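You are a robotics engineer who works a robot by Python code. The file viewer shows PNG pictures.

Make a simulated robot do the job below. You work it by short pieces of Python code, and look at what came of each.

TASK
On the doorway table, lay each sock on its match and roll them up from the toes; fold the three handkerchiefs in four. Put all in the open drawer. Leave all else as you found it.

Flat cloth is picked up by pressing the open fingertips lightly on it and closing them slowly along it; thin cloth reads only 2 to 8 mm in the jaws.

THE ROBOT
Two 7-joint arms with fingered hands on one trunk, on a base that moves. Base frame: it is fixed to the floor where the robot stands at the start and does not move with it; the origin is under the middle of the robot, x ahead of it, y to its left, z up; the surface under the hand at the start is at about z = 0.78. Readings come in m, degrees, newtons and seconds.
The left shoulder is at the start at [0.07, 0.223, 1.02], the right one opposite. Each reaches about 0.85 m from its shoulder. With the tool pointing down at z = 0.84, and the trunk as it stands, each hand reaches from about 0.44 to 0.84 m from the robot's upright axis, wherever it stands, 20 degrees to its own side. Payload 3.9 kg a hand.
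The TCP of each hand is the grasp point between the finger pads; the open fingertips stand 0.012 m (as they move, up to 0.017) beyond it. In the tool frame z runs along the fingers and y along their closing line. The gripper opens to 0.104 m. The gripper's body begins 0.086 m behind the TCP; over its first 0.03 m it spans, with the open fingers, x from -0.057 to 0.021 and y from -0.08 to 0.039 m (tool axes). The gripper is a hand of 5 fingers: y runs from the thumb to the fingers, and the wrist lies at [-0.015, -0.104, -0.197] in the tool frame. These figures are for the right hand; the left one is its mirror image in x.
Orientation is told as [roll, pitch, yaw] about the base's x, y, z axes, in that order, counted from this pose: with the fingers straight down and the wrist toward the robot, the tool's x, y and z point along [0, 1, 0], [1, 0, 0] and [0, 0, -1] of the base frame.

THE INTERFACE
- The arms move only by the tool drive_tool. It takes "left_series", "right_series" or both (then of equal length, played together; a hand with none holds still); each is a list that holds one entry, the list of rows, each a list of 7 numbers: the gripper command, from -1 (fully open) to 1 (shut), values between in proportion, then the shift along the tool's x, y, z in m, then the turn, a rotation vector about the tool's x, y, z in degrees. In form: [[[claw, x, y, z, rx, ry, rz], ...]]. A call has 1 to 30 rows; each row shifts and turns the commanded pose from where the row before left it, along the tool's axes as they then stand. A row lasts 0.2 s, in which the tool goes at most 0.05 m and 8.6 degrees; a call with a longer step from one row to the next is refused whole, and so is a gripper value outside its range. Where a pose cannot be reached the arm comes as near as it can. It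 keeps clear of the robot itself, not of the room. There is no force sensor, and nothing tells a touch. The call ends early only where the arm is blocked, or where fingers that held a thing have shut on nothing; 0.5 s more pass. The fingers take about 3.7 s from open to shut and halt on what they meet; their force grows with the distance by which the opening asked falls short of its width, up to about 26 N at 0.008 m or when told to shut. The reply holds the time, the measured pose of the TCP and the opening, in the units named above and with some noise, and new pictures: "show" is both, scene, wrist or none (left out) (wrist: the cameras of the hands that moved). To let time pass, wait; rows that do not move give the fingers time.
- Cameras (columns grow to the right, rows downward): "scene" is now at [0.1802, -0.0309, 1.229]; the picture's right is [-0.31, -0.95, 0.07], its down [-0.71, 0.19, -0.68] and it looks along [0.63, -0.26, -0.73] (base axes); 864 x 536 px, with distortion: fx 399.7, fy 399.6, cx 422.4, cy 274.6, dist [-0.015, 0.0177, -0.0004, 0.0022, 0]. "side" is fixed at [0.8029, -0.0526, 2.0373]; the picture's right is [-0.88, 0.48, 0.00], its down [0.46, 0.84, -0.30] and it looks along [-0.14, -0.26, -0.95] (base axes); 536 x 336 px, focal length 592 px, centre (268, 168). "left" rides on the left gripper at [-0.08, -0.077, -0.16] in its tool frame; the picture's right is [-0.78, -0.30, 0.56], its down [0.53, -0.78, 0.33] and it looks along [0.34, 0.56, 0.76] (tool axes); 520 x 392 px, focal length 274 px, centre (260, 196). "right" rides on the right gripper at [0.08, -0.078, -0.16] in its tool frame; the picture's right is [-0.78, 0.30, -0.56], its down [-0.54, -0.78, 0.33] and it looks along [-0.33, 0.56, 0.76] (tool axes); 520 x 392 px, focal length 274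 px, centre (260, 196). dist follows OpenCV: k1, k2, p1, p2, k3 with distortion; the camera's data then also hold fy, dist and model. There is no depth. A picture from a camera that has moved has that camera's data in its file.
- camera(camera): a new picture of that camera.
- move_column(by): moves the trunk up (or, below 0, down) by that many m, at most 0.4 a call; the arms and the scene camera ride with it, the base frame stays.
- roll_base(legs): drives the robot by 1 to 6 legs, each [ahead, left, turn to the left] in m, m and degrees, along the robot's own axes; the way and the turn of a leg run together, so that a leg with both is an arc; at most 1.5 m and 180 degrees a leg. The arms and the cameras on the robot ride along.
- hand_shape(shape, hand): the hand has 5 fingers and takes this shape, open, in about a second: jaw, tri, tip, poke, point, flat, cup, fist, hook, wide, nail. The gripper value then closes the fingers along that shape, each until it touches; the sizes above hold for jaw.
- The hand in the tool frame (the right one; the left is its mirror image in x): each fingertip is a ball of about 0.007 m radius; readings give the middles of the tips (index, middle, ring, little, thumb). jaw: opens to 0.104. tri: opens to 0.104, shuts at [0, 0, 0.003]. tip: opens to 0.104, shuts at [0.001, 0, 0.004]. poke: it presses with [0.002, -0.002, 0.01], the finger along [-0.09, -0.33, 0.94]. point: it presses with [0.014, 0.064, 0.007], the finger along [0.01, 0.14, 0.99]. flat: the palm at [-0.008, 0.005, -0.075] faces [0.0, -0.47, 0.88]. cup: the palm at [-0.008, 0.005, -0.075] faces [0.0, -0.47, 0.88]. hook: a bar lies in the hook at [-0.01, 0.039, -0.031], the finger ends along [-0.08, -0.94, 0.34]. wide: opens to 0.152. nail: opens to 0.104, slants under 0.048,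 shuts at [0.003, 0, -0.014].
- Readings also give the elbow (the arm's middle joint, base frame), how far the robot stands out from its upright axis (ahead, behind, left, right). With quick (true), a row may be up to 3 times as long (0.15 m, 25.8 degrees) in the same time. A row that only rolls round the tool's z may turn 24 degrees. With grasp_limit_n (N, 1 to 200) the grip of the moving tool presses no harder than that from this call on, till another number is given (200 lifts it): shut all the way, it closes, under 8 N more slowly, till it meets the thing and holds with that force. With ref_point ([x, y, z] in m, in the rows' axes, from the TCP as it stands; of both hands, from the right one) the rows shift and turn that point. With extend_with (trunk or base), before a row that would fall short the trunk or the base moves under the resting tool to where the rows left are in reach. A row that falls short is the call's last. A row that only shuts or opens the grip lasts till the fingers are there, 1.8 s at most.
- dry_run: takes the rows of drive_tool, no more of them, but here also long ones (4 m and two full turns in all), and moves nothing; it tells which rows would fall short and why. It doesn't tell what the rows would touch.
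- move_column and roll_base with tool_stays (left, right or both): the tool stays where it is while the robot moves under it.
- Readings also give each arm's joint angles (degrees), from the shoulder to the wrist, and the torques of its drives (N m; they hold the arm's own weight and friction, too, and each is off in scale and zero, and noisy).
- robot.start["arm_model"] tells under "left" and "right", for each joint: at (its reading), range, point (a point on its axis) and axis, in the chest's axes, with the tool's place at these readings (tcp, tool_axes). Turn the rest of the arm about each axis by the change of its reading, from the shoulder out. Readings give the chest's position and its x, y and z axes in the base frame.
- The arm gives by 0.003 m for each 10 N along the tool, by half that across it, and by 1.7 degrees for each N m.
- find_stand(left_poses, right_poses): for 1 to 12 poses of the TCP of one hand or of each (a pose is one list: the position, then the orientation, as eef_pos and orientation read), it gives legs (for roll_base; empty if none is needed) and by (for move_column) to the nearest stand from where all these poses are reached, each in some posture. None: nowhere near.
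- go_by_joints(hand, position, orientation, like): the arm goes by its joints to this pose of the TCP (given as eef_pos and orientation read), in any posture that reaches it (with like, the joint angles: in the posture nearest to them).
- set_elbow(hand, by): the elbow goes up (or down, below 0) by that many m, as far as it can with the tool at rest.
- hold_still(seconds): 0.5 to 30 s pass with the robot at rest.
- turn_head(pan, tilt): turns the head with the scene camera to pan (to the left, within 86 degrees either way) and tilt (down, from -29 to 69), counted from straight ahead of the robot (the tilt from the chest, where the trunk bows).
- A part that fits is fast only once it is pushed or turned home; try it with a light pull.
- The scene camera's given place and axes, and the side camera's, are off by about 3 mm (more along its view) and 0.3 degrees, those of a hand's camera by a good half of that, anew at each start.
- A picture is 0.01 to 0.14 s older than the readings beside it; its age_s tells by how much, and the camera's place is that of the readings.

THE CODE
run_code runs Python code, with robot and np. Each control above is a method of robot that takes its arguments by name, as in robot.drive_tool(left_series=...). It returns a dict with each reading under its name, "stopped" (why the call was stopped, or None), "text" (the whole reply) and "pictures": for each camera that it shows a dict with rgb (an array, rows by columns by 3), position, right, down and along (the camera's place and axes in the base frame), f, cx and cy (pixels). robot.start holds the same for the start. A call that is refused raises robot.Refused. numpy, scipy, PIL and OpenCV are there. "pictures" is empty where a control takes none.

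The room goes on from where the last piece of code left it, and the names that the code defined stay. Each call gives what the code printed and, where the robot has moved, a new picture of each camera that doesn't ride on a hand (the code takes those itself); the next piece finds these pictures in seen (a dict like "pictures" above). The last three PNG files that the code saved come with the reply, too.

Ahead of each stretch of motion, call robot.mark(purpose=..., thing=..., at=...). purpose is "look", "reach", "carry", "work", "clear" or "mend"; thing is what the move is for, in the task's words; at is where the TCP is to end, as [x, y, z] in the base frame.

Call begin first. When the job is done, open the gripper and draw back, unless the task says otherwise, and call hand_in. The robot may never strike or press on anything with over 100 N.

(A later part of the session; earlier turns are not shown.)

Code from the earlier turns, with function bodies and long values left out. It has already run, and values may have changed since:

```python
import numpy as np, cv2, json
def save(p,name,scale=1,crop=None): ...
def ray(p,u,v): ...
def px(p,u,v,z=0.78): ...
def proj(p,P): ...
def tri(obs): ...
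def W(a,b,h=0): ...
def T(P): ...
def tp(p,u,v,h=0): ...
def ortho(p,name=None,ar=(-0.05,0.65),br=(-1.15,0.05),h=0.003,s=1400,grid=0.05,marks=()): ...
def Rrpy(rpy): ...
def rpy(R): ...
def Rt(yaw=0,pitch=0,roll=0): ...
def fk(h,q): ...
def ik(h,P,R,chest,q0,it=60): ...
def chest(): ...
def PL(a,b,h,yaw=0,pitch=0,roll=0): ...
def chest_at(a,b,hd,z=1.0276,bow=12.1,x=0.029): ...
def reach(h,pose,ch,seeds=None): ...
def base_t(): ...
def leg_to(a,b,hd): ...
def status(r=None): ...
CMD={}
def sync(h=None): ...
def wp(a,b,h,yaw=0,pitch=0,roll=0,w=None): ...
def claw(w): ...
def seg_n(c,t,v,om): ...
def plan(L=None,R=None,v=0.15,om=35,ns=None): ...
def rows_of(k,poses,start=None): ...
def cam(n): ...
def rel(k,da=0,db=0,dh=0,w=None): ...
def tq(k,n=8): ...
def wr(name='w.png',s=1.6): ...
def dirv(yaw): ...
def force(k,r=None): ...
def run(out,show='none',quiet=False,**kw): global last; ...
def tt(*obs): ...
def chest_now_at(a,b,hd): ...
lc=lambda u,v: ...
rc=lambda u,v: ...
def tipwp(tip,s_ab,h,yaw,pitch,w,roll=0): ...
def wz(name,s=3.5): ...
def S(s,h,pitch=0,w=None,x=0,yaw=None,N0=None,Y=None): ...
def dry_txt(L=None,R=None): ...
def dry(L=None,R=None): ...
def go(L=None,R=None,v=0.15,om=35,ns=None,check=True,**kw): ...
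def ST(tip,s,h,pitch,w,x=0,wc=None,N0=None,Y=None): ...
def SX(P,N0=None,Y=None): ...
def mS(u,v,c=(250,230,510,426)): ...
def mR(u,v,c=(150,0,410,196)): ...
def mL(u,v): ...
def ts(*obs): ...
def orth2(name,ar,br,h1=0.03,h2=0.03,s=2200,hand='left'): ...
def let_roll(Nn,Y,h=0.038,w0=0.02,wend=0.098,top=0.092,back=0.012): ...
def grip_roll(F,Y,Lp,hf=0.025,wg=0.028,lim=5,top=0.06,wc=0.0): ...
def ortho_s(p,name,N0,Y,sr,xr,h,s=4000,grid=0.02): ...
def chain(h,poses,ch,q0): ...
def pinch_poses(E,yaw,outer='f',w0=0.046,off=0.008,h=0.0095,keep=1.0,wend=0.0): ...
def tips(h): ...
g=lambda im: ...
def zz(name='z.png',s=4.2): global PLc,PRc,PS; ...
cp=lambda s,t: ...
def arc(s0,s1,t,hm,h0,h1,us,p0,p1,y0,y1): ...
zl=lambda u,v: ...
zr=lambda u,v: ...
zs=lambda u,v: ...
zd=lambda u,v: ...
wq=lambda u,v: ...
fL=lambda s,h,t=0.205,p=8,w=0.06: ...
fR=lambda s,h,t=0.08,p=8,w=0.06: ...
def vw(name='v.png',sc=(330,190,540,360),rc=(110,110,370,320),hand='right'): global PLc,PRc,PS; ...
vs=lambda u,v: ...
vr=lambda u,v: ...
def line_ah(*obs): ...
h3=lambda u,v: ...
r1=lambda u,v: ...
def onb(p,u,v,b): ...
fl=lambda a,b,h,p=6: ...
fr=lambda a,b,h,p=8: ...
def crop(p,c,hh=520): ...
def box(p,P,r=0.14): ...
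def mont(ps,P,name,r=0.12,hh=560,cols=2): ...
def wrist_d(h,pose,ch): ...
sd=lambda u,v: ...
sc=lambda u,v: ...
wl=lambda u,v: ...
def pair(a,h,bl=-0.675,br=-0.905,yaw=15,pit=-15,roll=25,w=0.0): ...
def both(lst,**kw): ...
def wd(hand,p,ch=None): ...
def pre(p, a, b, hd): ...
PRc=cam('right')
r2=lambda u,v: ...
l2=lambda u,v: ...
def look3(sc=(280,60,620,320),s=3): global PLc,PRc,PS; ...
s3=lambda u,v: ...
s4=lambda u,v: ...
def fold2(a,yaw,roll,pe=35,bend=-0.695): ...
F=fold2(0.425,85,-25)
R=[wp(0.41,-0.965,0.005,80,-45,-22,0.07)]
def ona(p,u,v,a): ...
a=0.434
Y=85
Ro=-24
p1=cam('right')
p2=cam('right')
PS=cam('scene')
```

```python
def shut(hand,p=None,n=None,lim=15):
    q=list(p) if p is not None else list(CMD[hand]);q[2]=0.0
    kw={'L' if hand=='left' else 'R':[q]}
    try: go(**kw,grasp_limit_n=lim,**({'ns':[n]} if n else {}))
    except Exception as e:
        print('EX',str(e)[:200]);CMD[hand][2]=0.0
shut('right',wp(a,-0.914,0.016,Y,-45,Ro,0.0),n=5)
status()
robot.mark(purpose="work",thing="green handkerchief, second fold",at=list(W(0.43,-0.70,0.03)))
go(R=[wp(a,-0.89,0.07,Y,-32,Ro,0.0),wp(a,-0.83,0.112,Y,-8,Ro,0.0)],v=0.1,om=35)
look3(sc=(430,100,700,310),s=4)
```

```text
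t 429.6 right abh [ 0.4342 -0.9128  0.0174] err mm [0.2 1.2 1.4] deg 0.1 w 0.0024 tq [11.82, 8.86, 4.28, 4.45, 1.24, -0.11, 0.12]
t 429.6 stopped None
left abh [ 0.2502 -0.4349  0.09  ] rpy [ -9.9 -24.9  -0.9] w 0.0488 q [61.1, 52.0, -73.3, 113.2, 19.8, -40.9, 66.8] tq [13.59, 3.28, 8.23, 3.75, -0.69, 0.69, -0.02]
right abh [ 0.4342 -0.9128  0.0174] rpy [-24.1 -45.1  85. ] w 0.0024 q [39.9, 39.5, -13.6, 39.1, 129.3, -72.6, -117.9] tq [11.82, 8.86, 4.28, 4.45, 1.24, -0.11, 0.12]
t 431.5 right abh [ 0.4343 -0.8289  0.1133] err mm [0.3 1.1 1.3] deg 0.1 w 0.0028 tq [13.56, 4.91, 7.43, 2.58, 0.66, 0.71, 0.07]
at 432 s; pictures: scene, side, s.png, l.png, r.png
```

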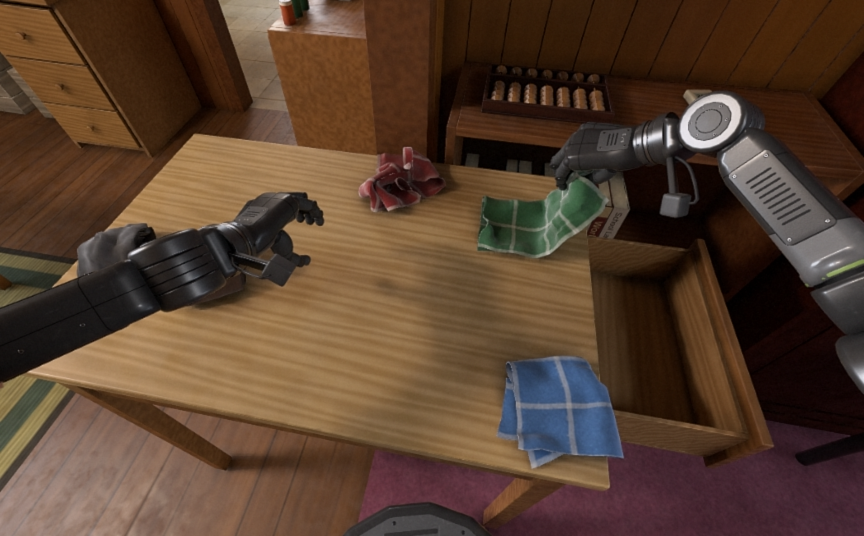

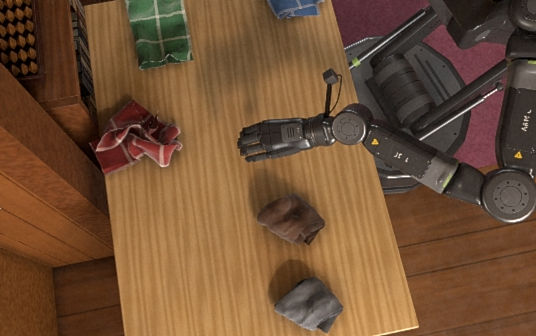

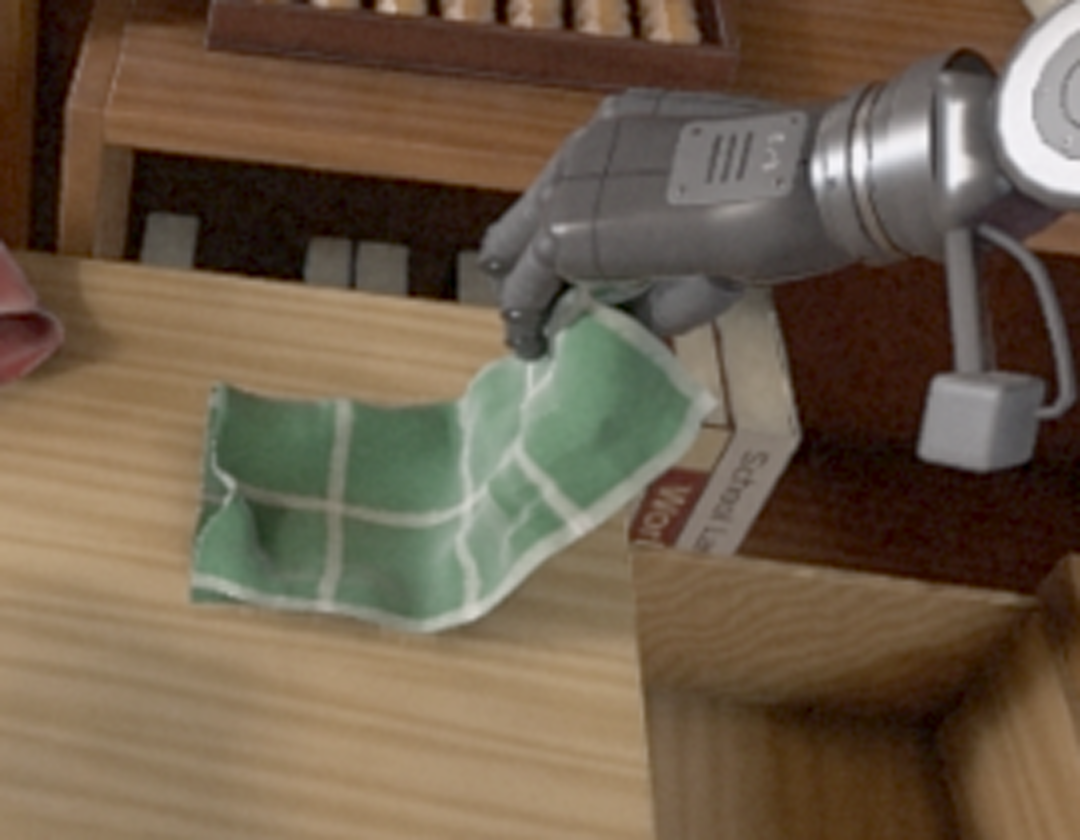

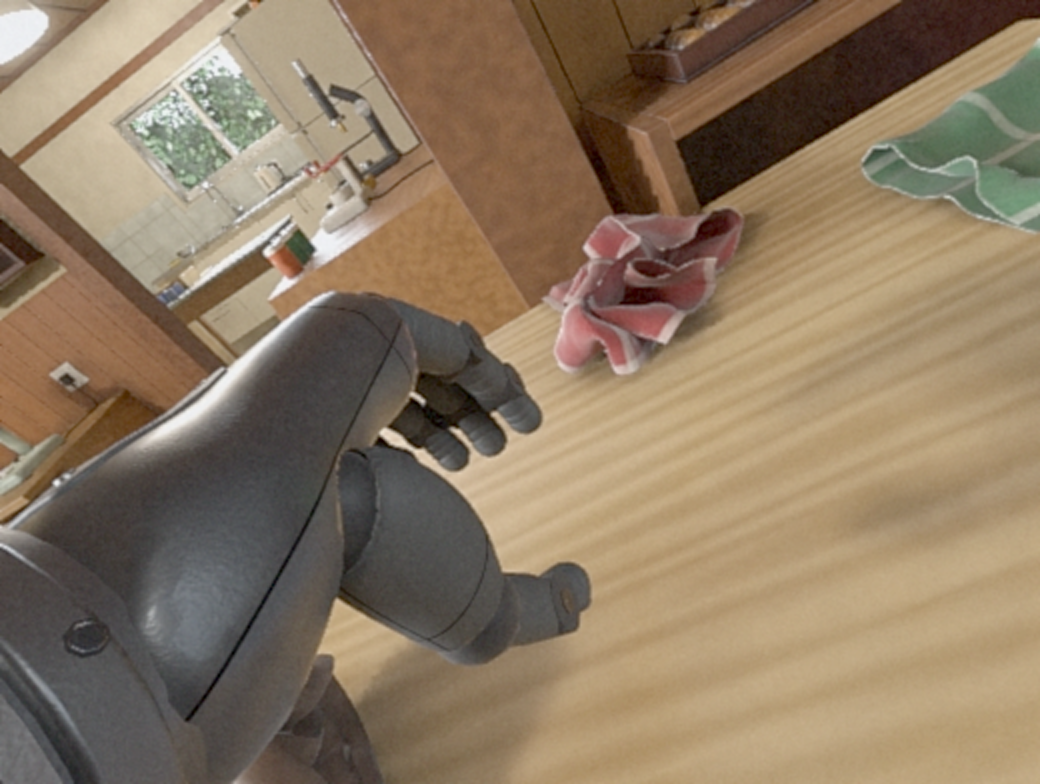

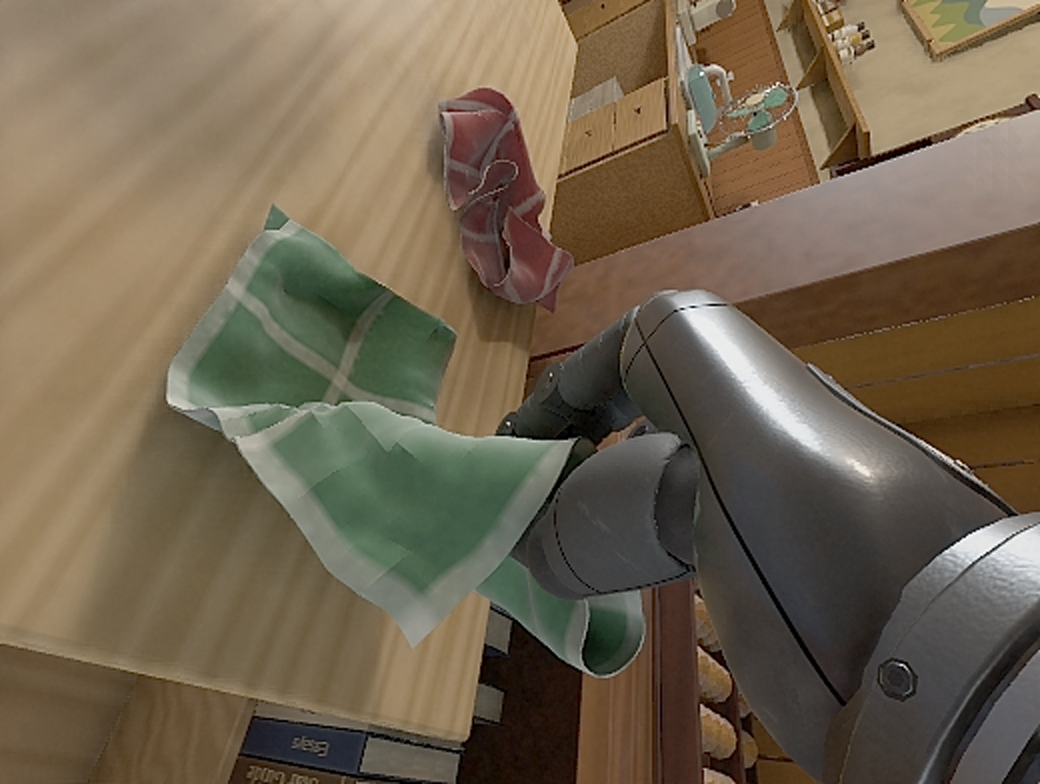

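```python
PSd=cam('side')
for u,v in ((140,68),(166,64),(192,60)): print(tp(PSd,u,v,0.01))
R=[wp(a,-0.765,0.098,Y,18,Ro,0.0),wp(a,-0.722,0.062,Y,38,Ro,0.0)]
go(R=R,v=0.1,om=35)
look3(sc=(430,130,660,310),s=5)
PSd=cam('side');save(g(PSd['rgb']),'sd.png',6,(100,0,230,100));save(g(PS['rgb']),'s.png',5,(430,130,660,310))
```

```text
[ 0.4803 -0.6923  0.01  ]
[ 0.4193 -0.6906  0.01  ]
[ 0.358  -0.6889  0.01  ]
t 434.5 right abh [ 0.434  -0.7207  0.0631] err mm [-0.   1.3  1.1] deg 0.3 w 0.0012 tq [17.6, 0.41, 5.79, 2.22, -0.29, 0.25, 0.12]
at 435 s; pictures: scene, side, r.png, sd.png, s.png
```

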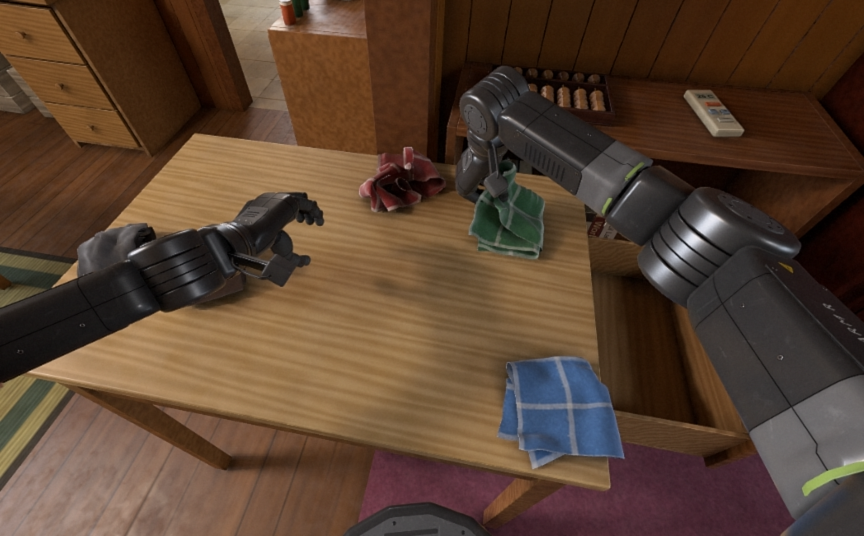

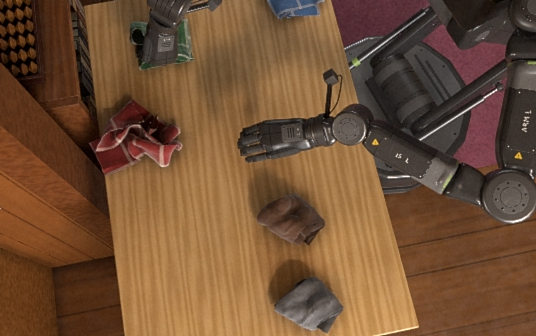

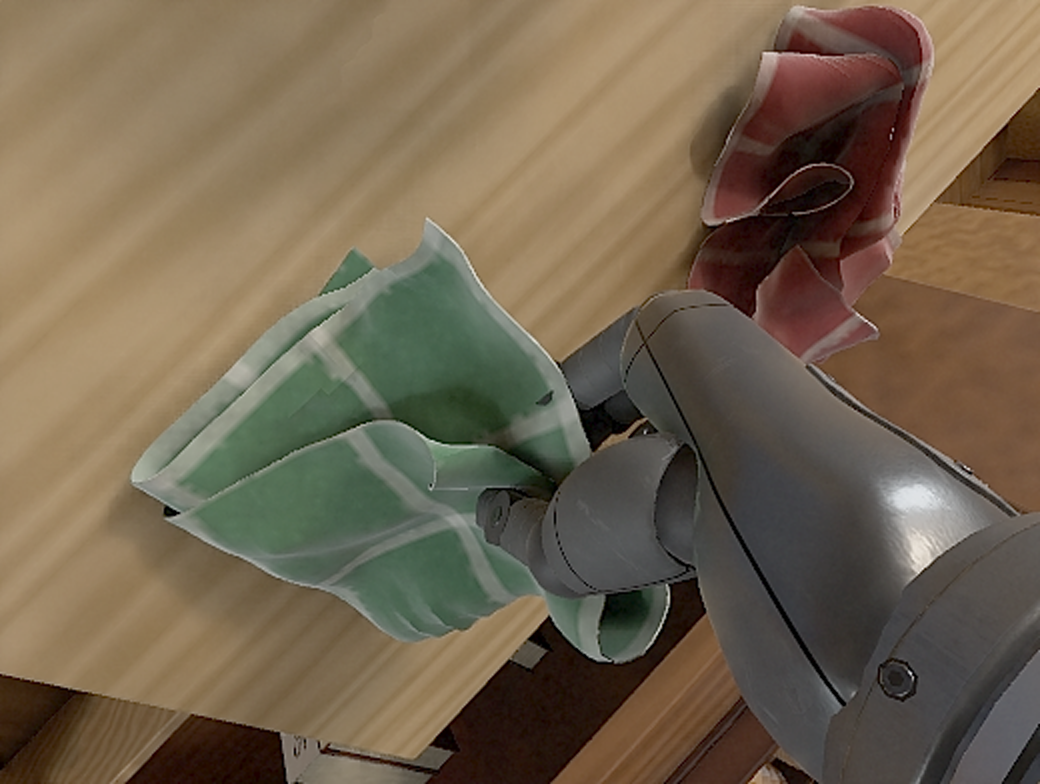

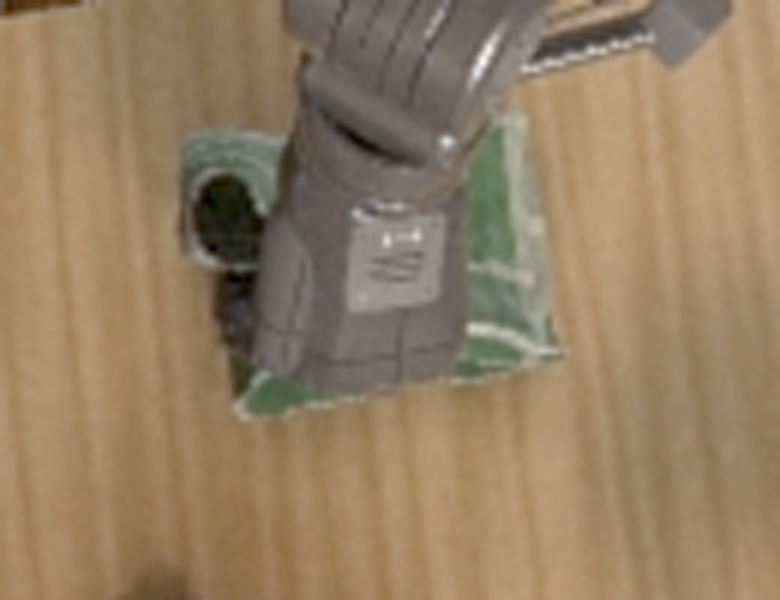

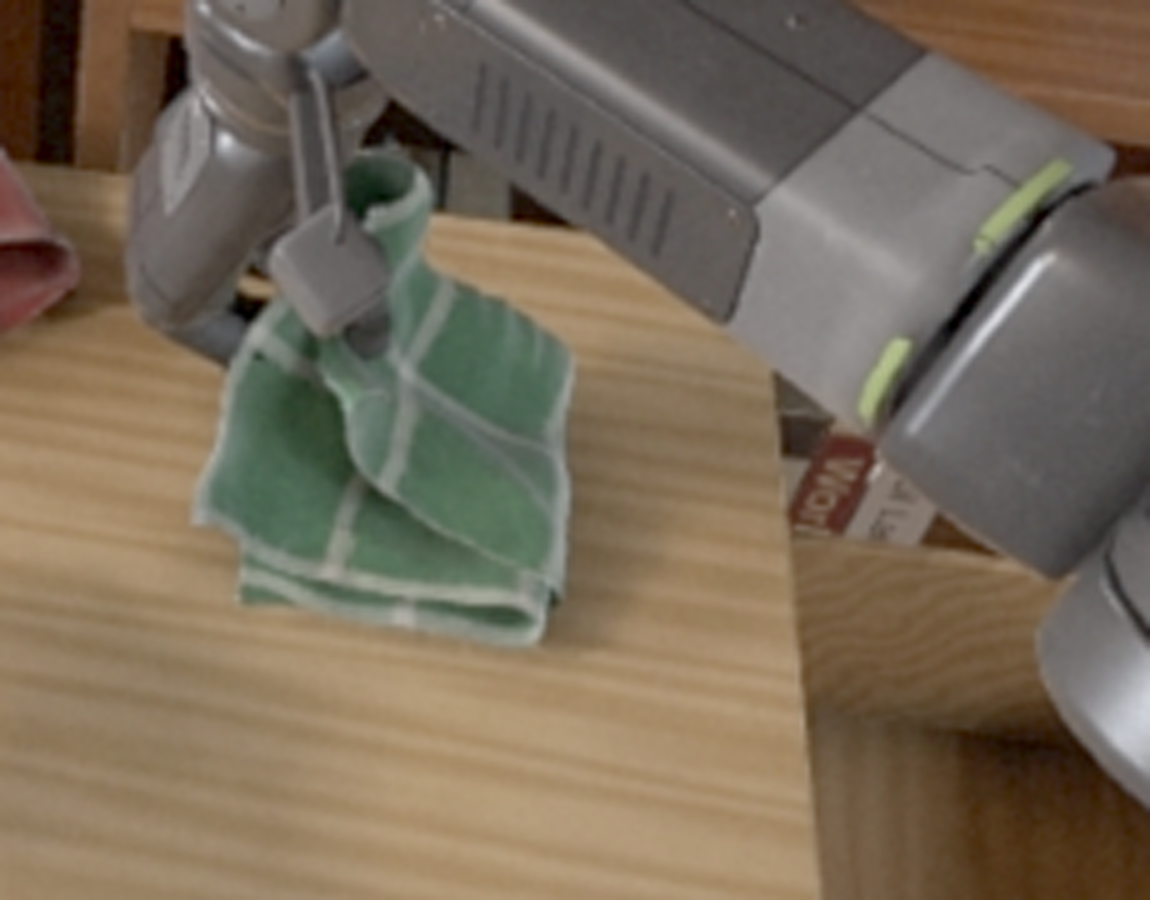

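```python
s5=lambda u,v:(PS,430+u/5,130+v/5)
sd6=lambda u,v:(PSd,100+u/6,v/6)
print('A');tt(s5(193,522),r2(428,218))
print('BL');tt(s5(240,603),r2(355,248))
print('crease near');tt(s5(540,645),r2(132,482))
print('crease outer near');tt(s5(553,580),r2(168,520))
print('x13 outer');tt(s5(408,372),r2(455,515))
print('outer line3 end');tt(s5(388,488),r2(350,432))
print('inner line3 end');tt(s5(335,575),r2(312,332))
print('inner l1 end');tt(s5(258,340),r2(560,412))
print('far loop');tt(s5(400,160),r2(660,620),sd6(195,215))
print('crease far');tt(s5(572,360),r2(415,640))
print('mid crease');tt(s5(555,450),r2(325,585))
save(g(PRc['rgb']),'r.png',5,(150,170,350,340))
```

```text
A
[ 0.3538 -0.6749  0.0431] [0.4 0.4]
BL
[ 0.358  -0.6956 -0.    ] [0.1 0.1]
crease near
[ 0.3583 -0.8058  0.0016] [2. 2.]
crease outer near
[ 0.3702 -0.8038  0.0216] [0.1 0.1]
x13 outer
[ 0.4419 -0.7438  0.0449] [1.5 1.5]
outer line3 end
[ 0.3858 -0.7408  0.0406] [0.4 0.4]
inner line3 end
[ 0.3621 -0.7268  0.0172] [0.8 0.8]
inner l1 end
[ 0.4152 -0.6882  0.0753] [0.6 0.6]
far loop
[ 0.4734 -0.7198  0.1137] [8.3 5.2 3.7]
crease far
[ 0.5071 -0.8148  0.0103] [3. 3.]
mid crease
[ 0.4398 -0.8049  0.0184] [0.7 0.7]
at 435 s; pictures: r.png
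```

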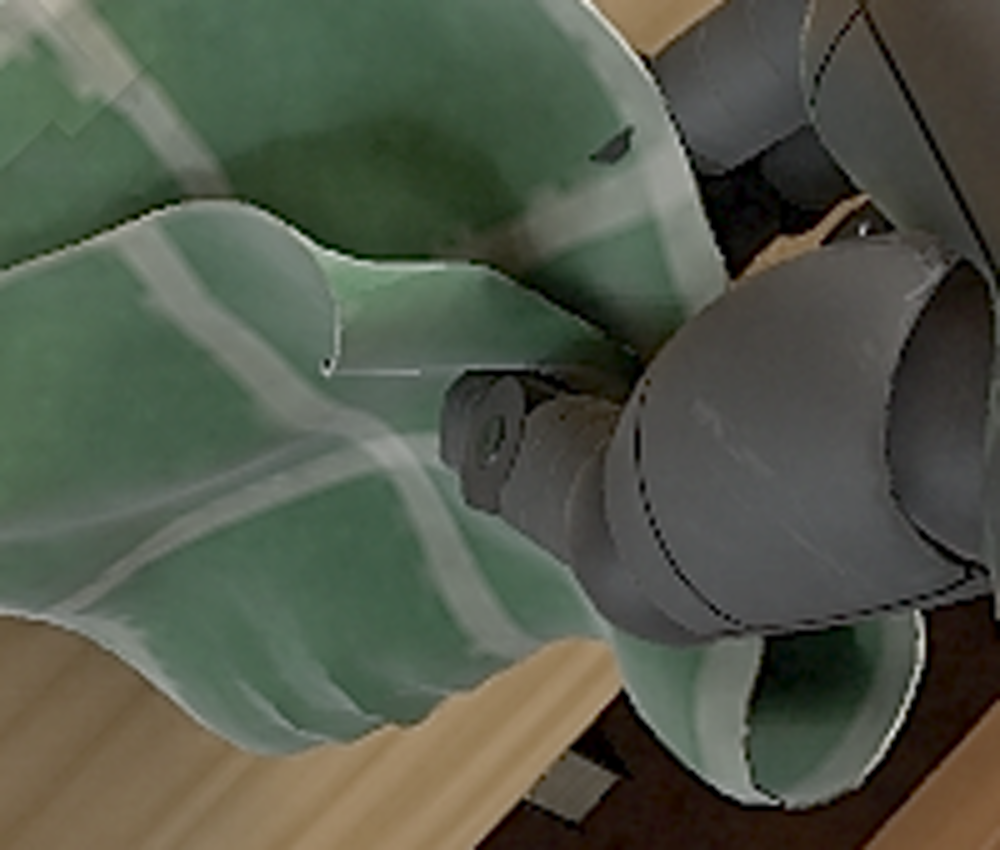

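```python
go(R=[wp(a-0.003,-0.734,0.031,Y,42,Ro,0.0)],v=0.06)
robot.mark(purpose="clear",thing="green handkerchief",at=list(W(0.39,-0.665,0.085)))
go(R=[wp(a-0.003,-0.734,0.036,Y,42,Ro,0.03)],v=0.05)
p1=cam('right')
go(R=[wp(a-0.012,-0.685,0.04,Y,40,Ro,0.035),wp(0.39,-0.66,0.09,75,25,-20,0.035)],v=0.08)
look3(sc=(430,130,660,310),s=5)
PSd=cam('side');save(g(PSd['rgb']),'sd.png',6,(100,0,230,100));save(g(PS['rgb']),'s.png',5,(430,130,660,310))
```

```text
t 435.6 right abh [ 0.4313 -0.7329  0.0323] err mm [0.3 1.1 1.3] deg 0.1 w 0.0012 tq [17.91, 0.21, 5.63, 2.34, -0.25, 0.12, 0.12]
t 438.0 right abh [ 0.4315 -0.733   0.0371] err mm [0.5 1.  1.1] deg 0.0 w 0.0304 tq [18.47, 0.73, 5.46, 2.24, -0.22, 0.13, 0.13]
t 440.2 right abh [ 0.39   -0.6587  0.0917] err mm [0.  1.3 1.7] deg 0.2 w 0.0352 tq [17.23, -0.06, 6.74, 2.36, -0.22, 0.5, 0.12]
at 440 s; pictures: scene, side, r.png, sd.png, s.png
```

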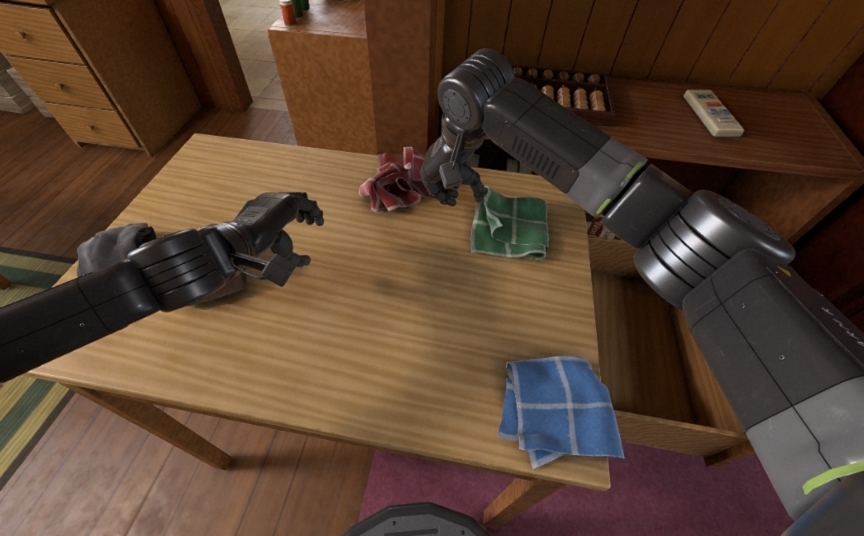

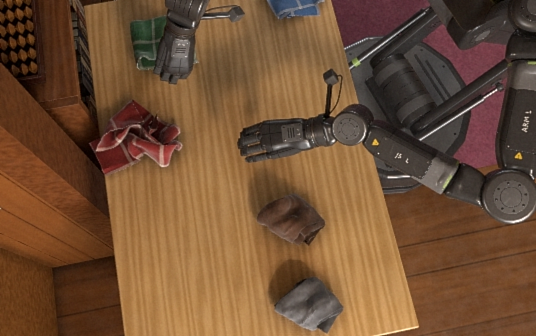

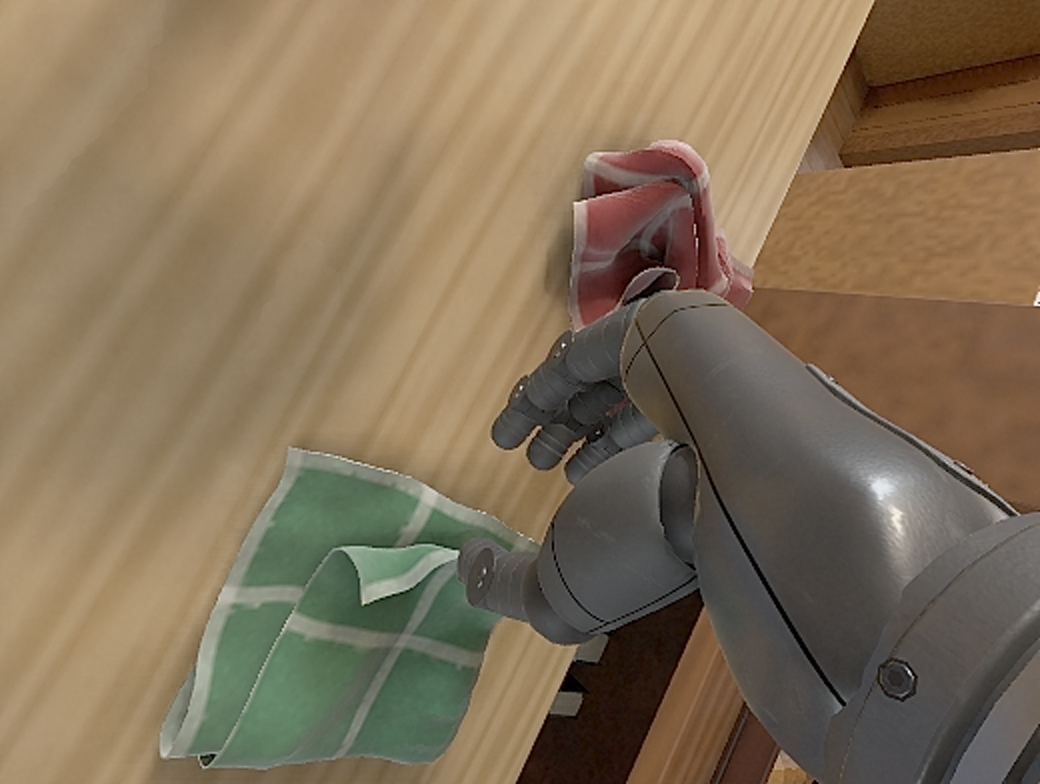

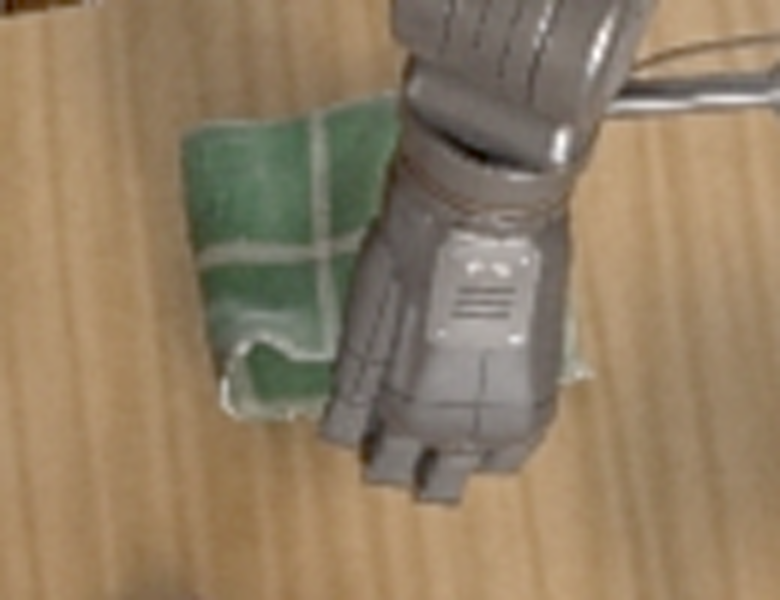

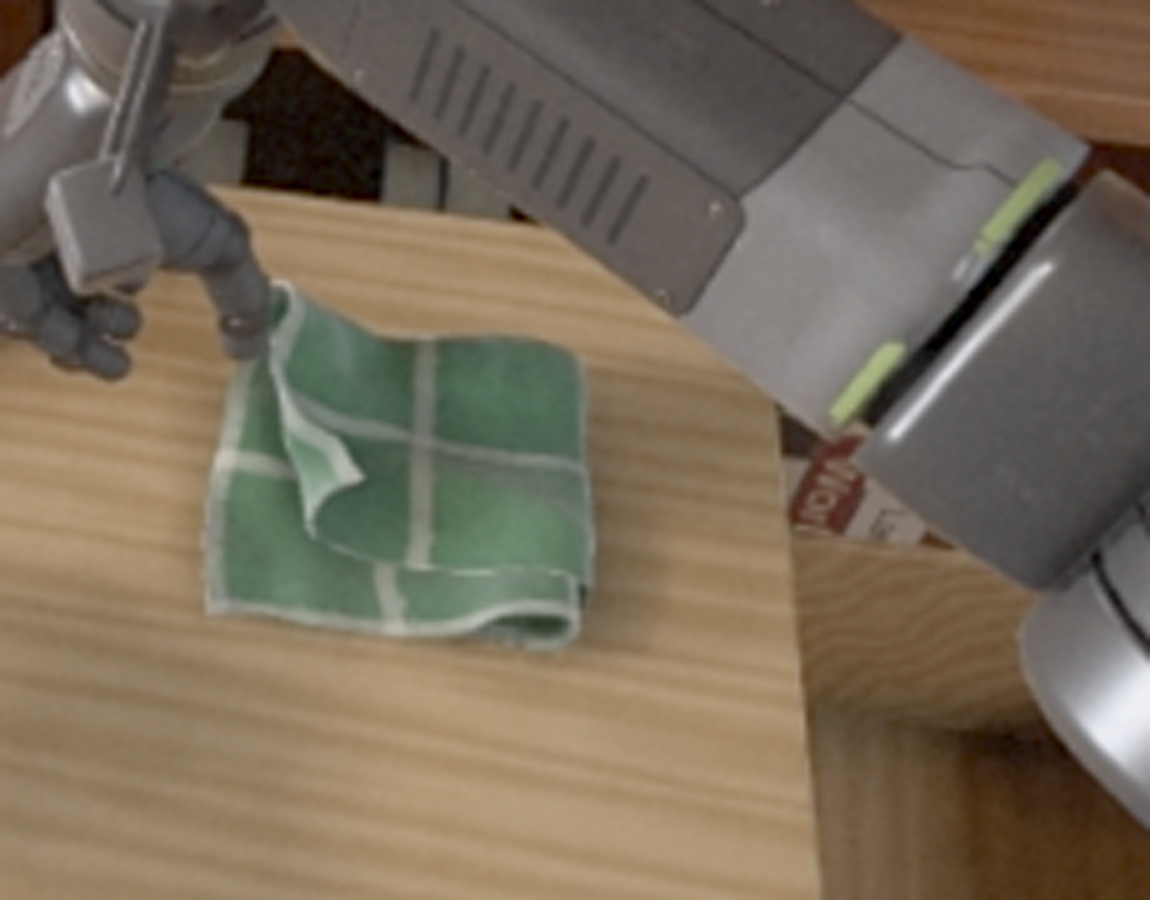

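```python
print('tip');tt(s5(363,480),r2(362,603))
print('apex');tt(s5(312,532),r2(340,548))
print('l3 end');tt(s5(420,567),r2(293,617))
print('x');tt(s5(424,438),r2(405,643))
print('l1 end');tt(s5(290,400),r2(455,555))
print('A');tt(s5(207,613),r2(288,448))
print('inner l3');tt(s5(395,633),r2(220,595))
print('inner l1');tt(s5(218,460),r2(428,488))
print('crease near');tt(s5(575,635),r2(163,755))
print('crease near outer');tt(s5(585,590),r2(205,768))
print('crease far');tt(s5(580,358),r2(440,760),sd6(187,135))
print('loop');tt(s5(283,283),sd6(240,345))
save(g(PRc['rgb']),'r.png',6,(130,230,280,340))
print(tips('right'))
```

```text
tip
[ 0.3978 -0.7331  0.0308] [0.2 0.2]
apex
[ 0.3855 -0.7181  0.0133] [0. 0.]
l3 end
[ 0.389  -0.76   -0.0018] [0.5 0.5]
x
[ 0.4443 -0.7571  0.0123] [0.2 0.2]
l1 end
[ 0.4339 -0.7029  0.031 ] [1.1 1.1]
A
[ 0.3459 -0.6848  0.0058] [0.7 0.7]
inner l3
[ 0.3507 -0.7521  0.0036] [0.2 0.2]
inner l1
[ 0.4104 -0.6795  0.0185] [0.7 0.7]
crease near
[ 0.3569 -0.8153  0.0107] [1.5 1.5]
crease near outer
[ 0.3734 -0.8171  0.0165] [1.1 1.1]
crease far
[ 0.4846 -0.8089  0.0273] [3.9 3.4 3.7]
loop
[ 0.4709 -0.6939  0.056 ] [0.7 0.7]
[[ 0.3904562  -0.63882977  0.07653454]
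 [ 0.40725896 -0.63977139  0.08113244]
 [ 0.42211125 -0.63934303  0.09078987]
 [ 0.43350993 -0.63359928  0.1043176 ]
 [ 0.38533639 -0.68110934  0.09971376]]
at 440 s; pictures: r.png
```

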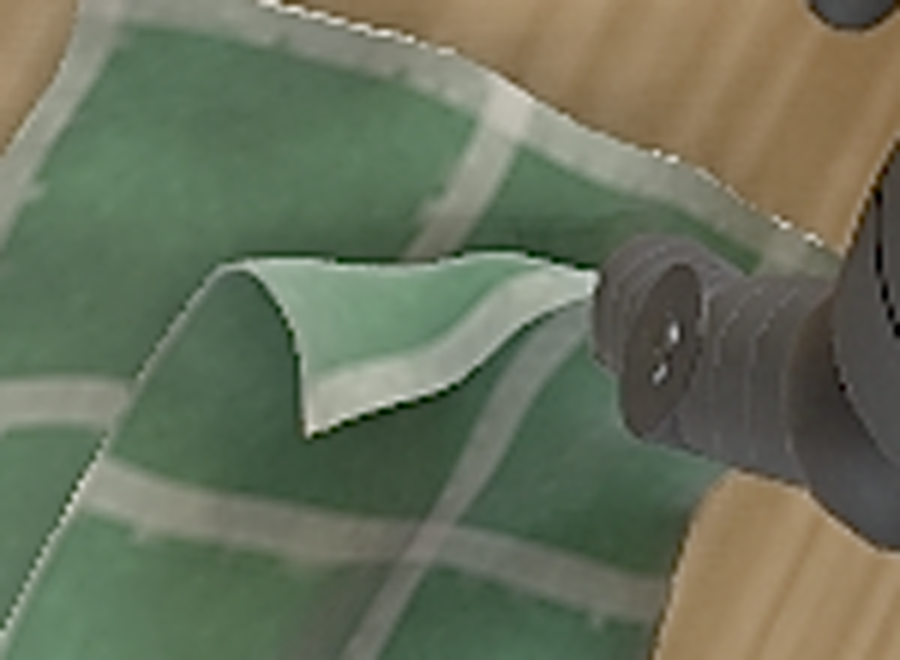

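```python
def thumbwp(a,b,h,yaw,pit,roll,w):
    p=wp(a,b,h,yaw,pit,roll,w)
    q=list(p);q[0]=p[0]-p[1]@np.array([0,-(w/2+0.008),0.003]);return q
robot.mark(purpose="mend",thing="green handkerchief, curled corner",at=list(W(0.375,-0.665,0.035)))
R=[thumbwp(0.405,-0.765,0.06,85,-25,-18,0.05),thumbwp(0.408,-0.762,0.021,85,-35,-18,0.05),thumbwp(0.402,-0.735,0.018,85,-35,-18,0.05),thumbwp(0.39,-0.708,0.016,85,-35,-18,0.05)]
go(R=R[:2],v=0.12,om=45)
go(R=R[2:],v=0.04)
print(tips('right')[4])
look3(sc=(430,130,660,310),s=5)
save(g(PS['rgb']),'s.png',5,(430,130,660,310))
```

```text
t 442.9 right abh [ 0.4097 -0.735   0.044 ] err mm [0.4 1.6 1.7] deg 0.2 w 0.0492 tq [14.02, 4.83, 5.75, 4.39, 1.07, 0.3, 0.04]
t 445.4 right abh [ 0.3919 -0.6813  0.0397] err mm [0.6 1.3 2.4] deg 0.3 w 0.0492 tq [12.91, 4.58, 6.12, 4.53, 0.95, 0.4, 0.02]
[ 0.39086621 -0.70598995  0.01847398]
at 445 s; pictures: scene, side, l.png, r.png, s.png
```

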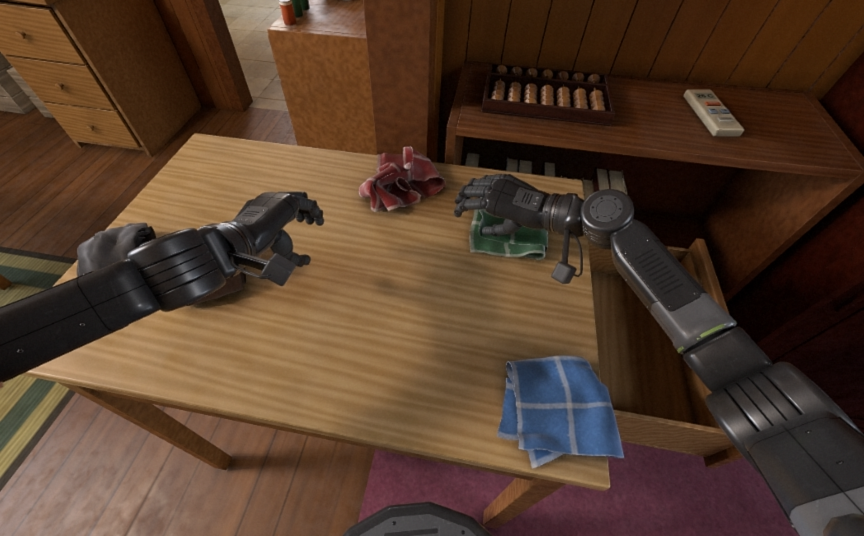

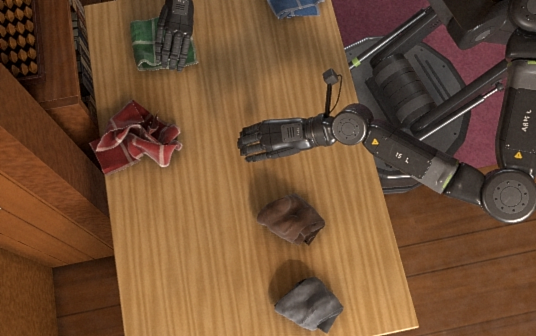

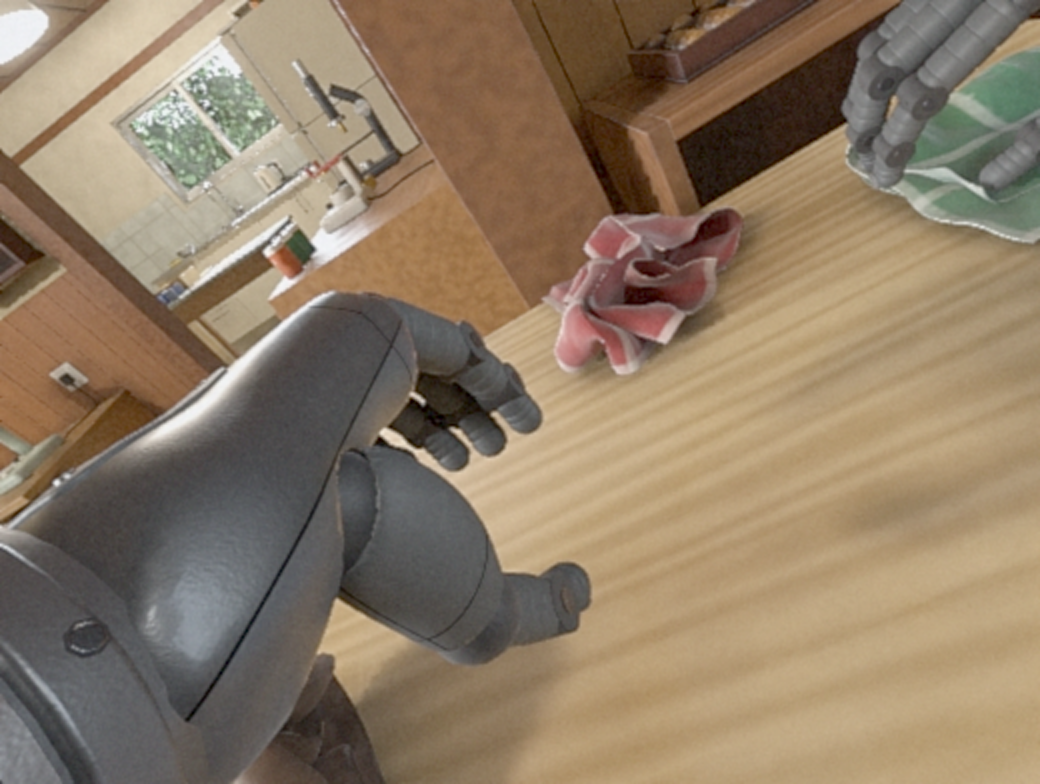

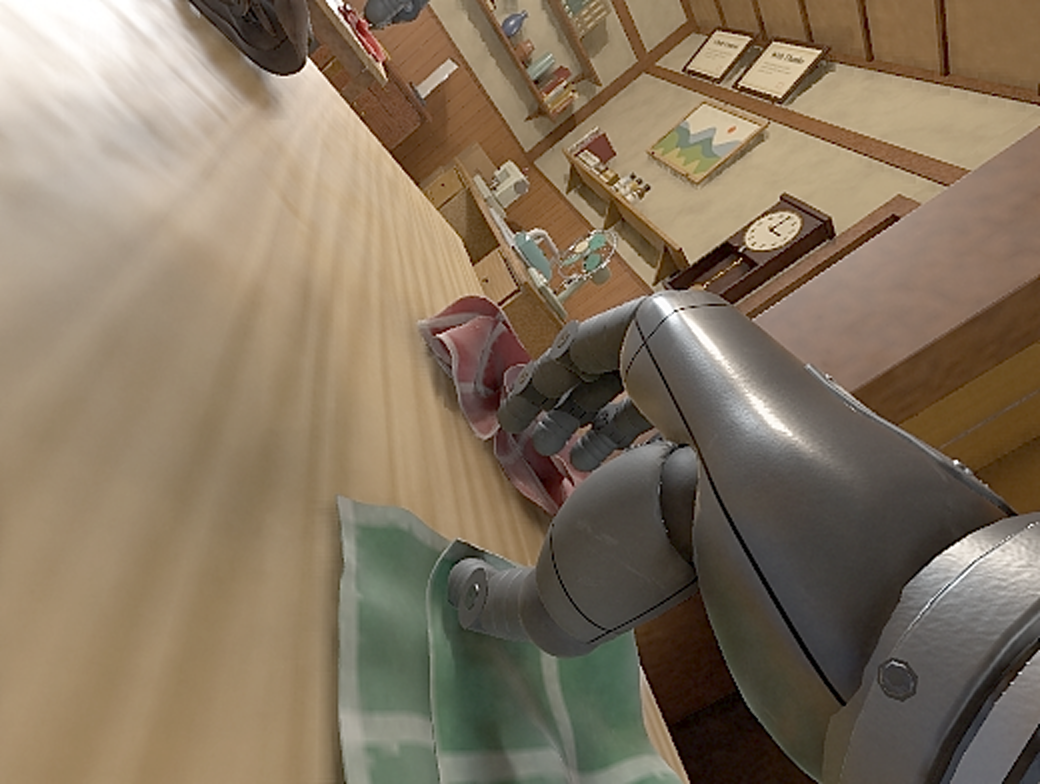

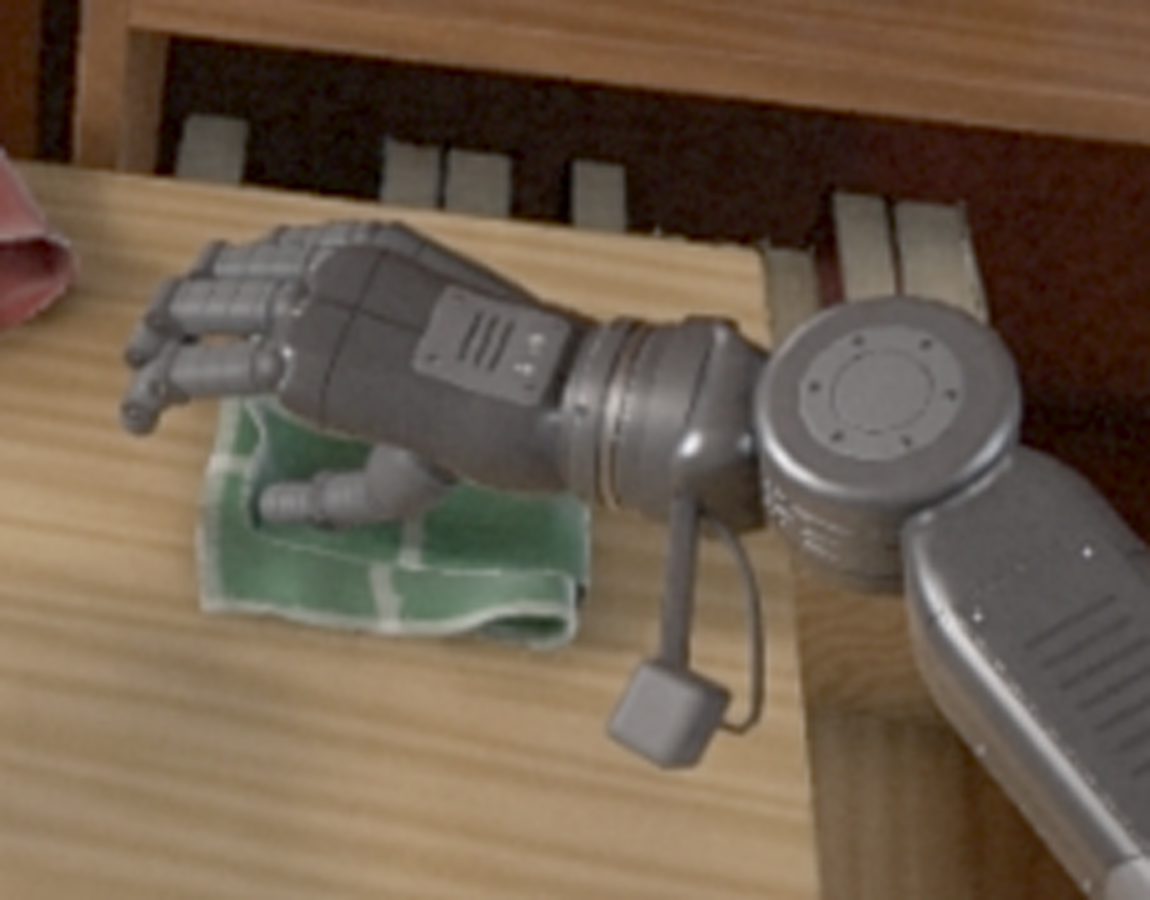

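```python
go(R=[thumbwp(0.386,-0.697,0.009,85,-35,-18,0.05)],v=0.03)
status()
robot.mark(purpose="clear",thing="green handkerchief",at=list(W(0.37,-0.66,0.11)))
go(R=[thumbwp(0.383,-0.69,0.03,85,-35,-18,0.05),wp(0.37,-0.67,0.12,60,-25,-10,0.05)],v=0.1)
look3(sc=(330,120,600,310),s=4)
PSd=cam('side');save(g(PSd['rgb']),'sd.png',6,(70,0,230,190));save(g(PS['rgb']),'s.png',4,(330,120,600,310))
```

```text
t 446.3 right abh [ 0.3871 -0.6705  0.0324] err mm [-0.2  1.1  2.1] deg 0.3 w 0.0492 tq [12.93, 3.71, 5.29, 4.44, 0.72, 0.48, 0.09]
t 446.3 stopped None
left abh [ 0.2499 -0.4341  0.0899] rpy [-10.  -24.9  -0.9] w 0.0488 q [61.1, 52.1, -73.3, 113.2, 19.8, -41.0, 66.8] tq [13.59, 3.05, 8.36, 3.8, -0.7, 0.67, -0.02]
right abh [ 0.3871 -0.6705  0.0324] rpy [-17.9 -34.7  85.1] w 0.0492 q [39.7, 31.6, -32.6, 74.6, 102.7, -41.7, -80.0] tq [12.93, 3.71, 5.29, 4.44, 0.72, 0.48, 0.09]
t 448.0 right abh [ 0.3698 -0.6686  0.1226] err mm [-0.2  1.4  2.6] deg 0.1 w 0.05 tq [13.62, 2.73, 6.93, 3.24, 0.03, 0.96, 0.06]
at 448 s; pictures: scene, side, r.png, sd.png, s.png
```

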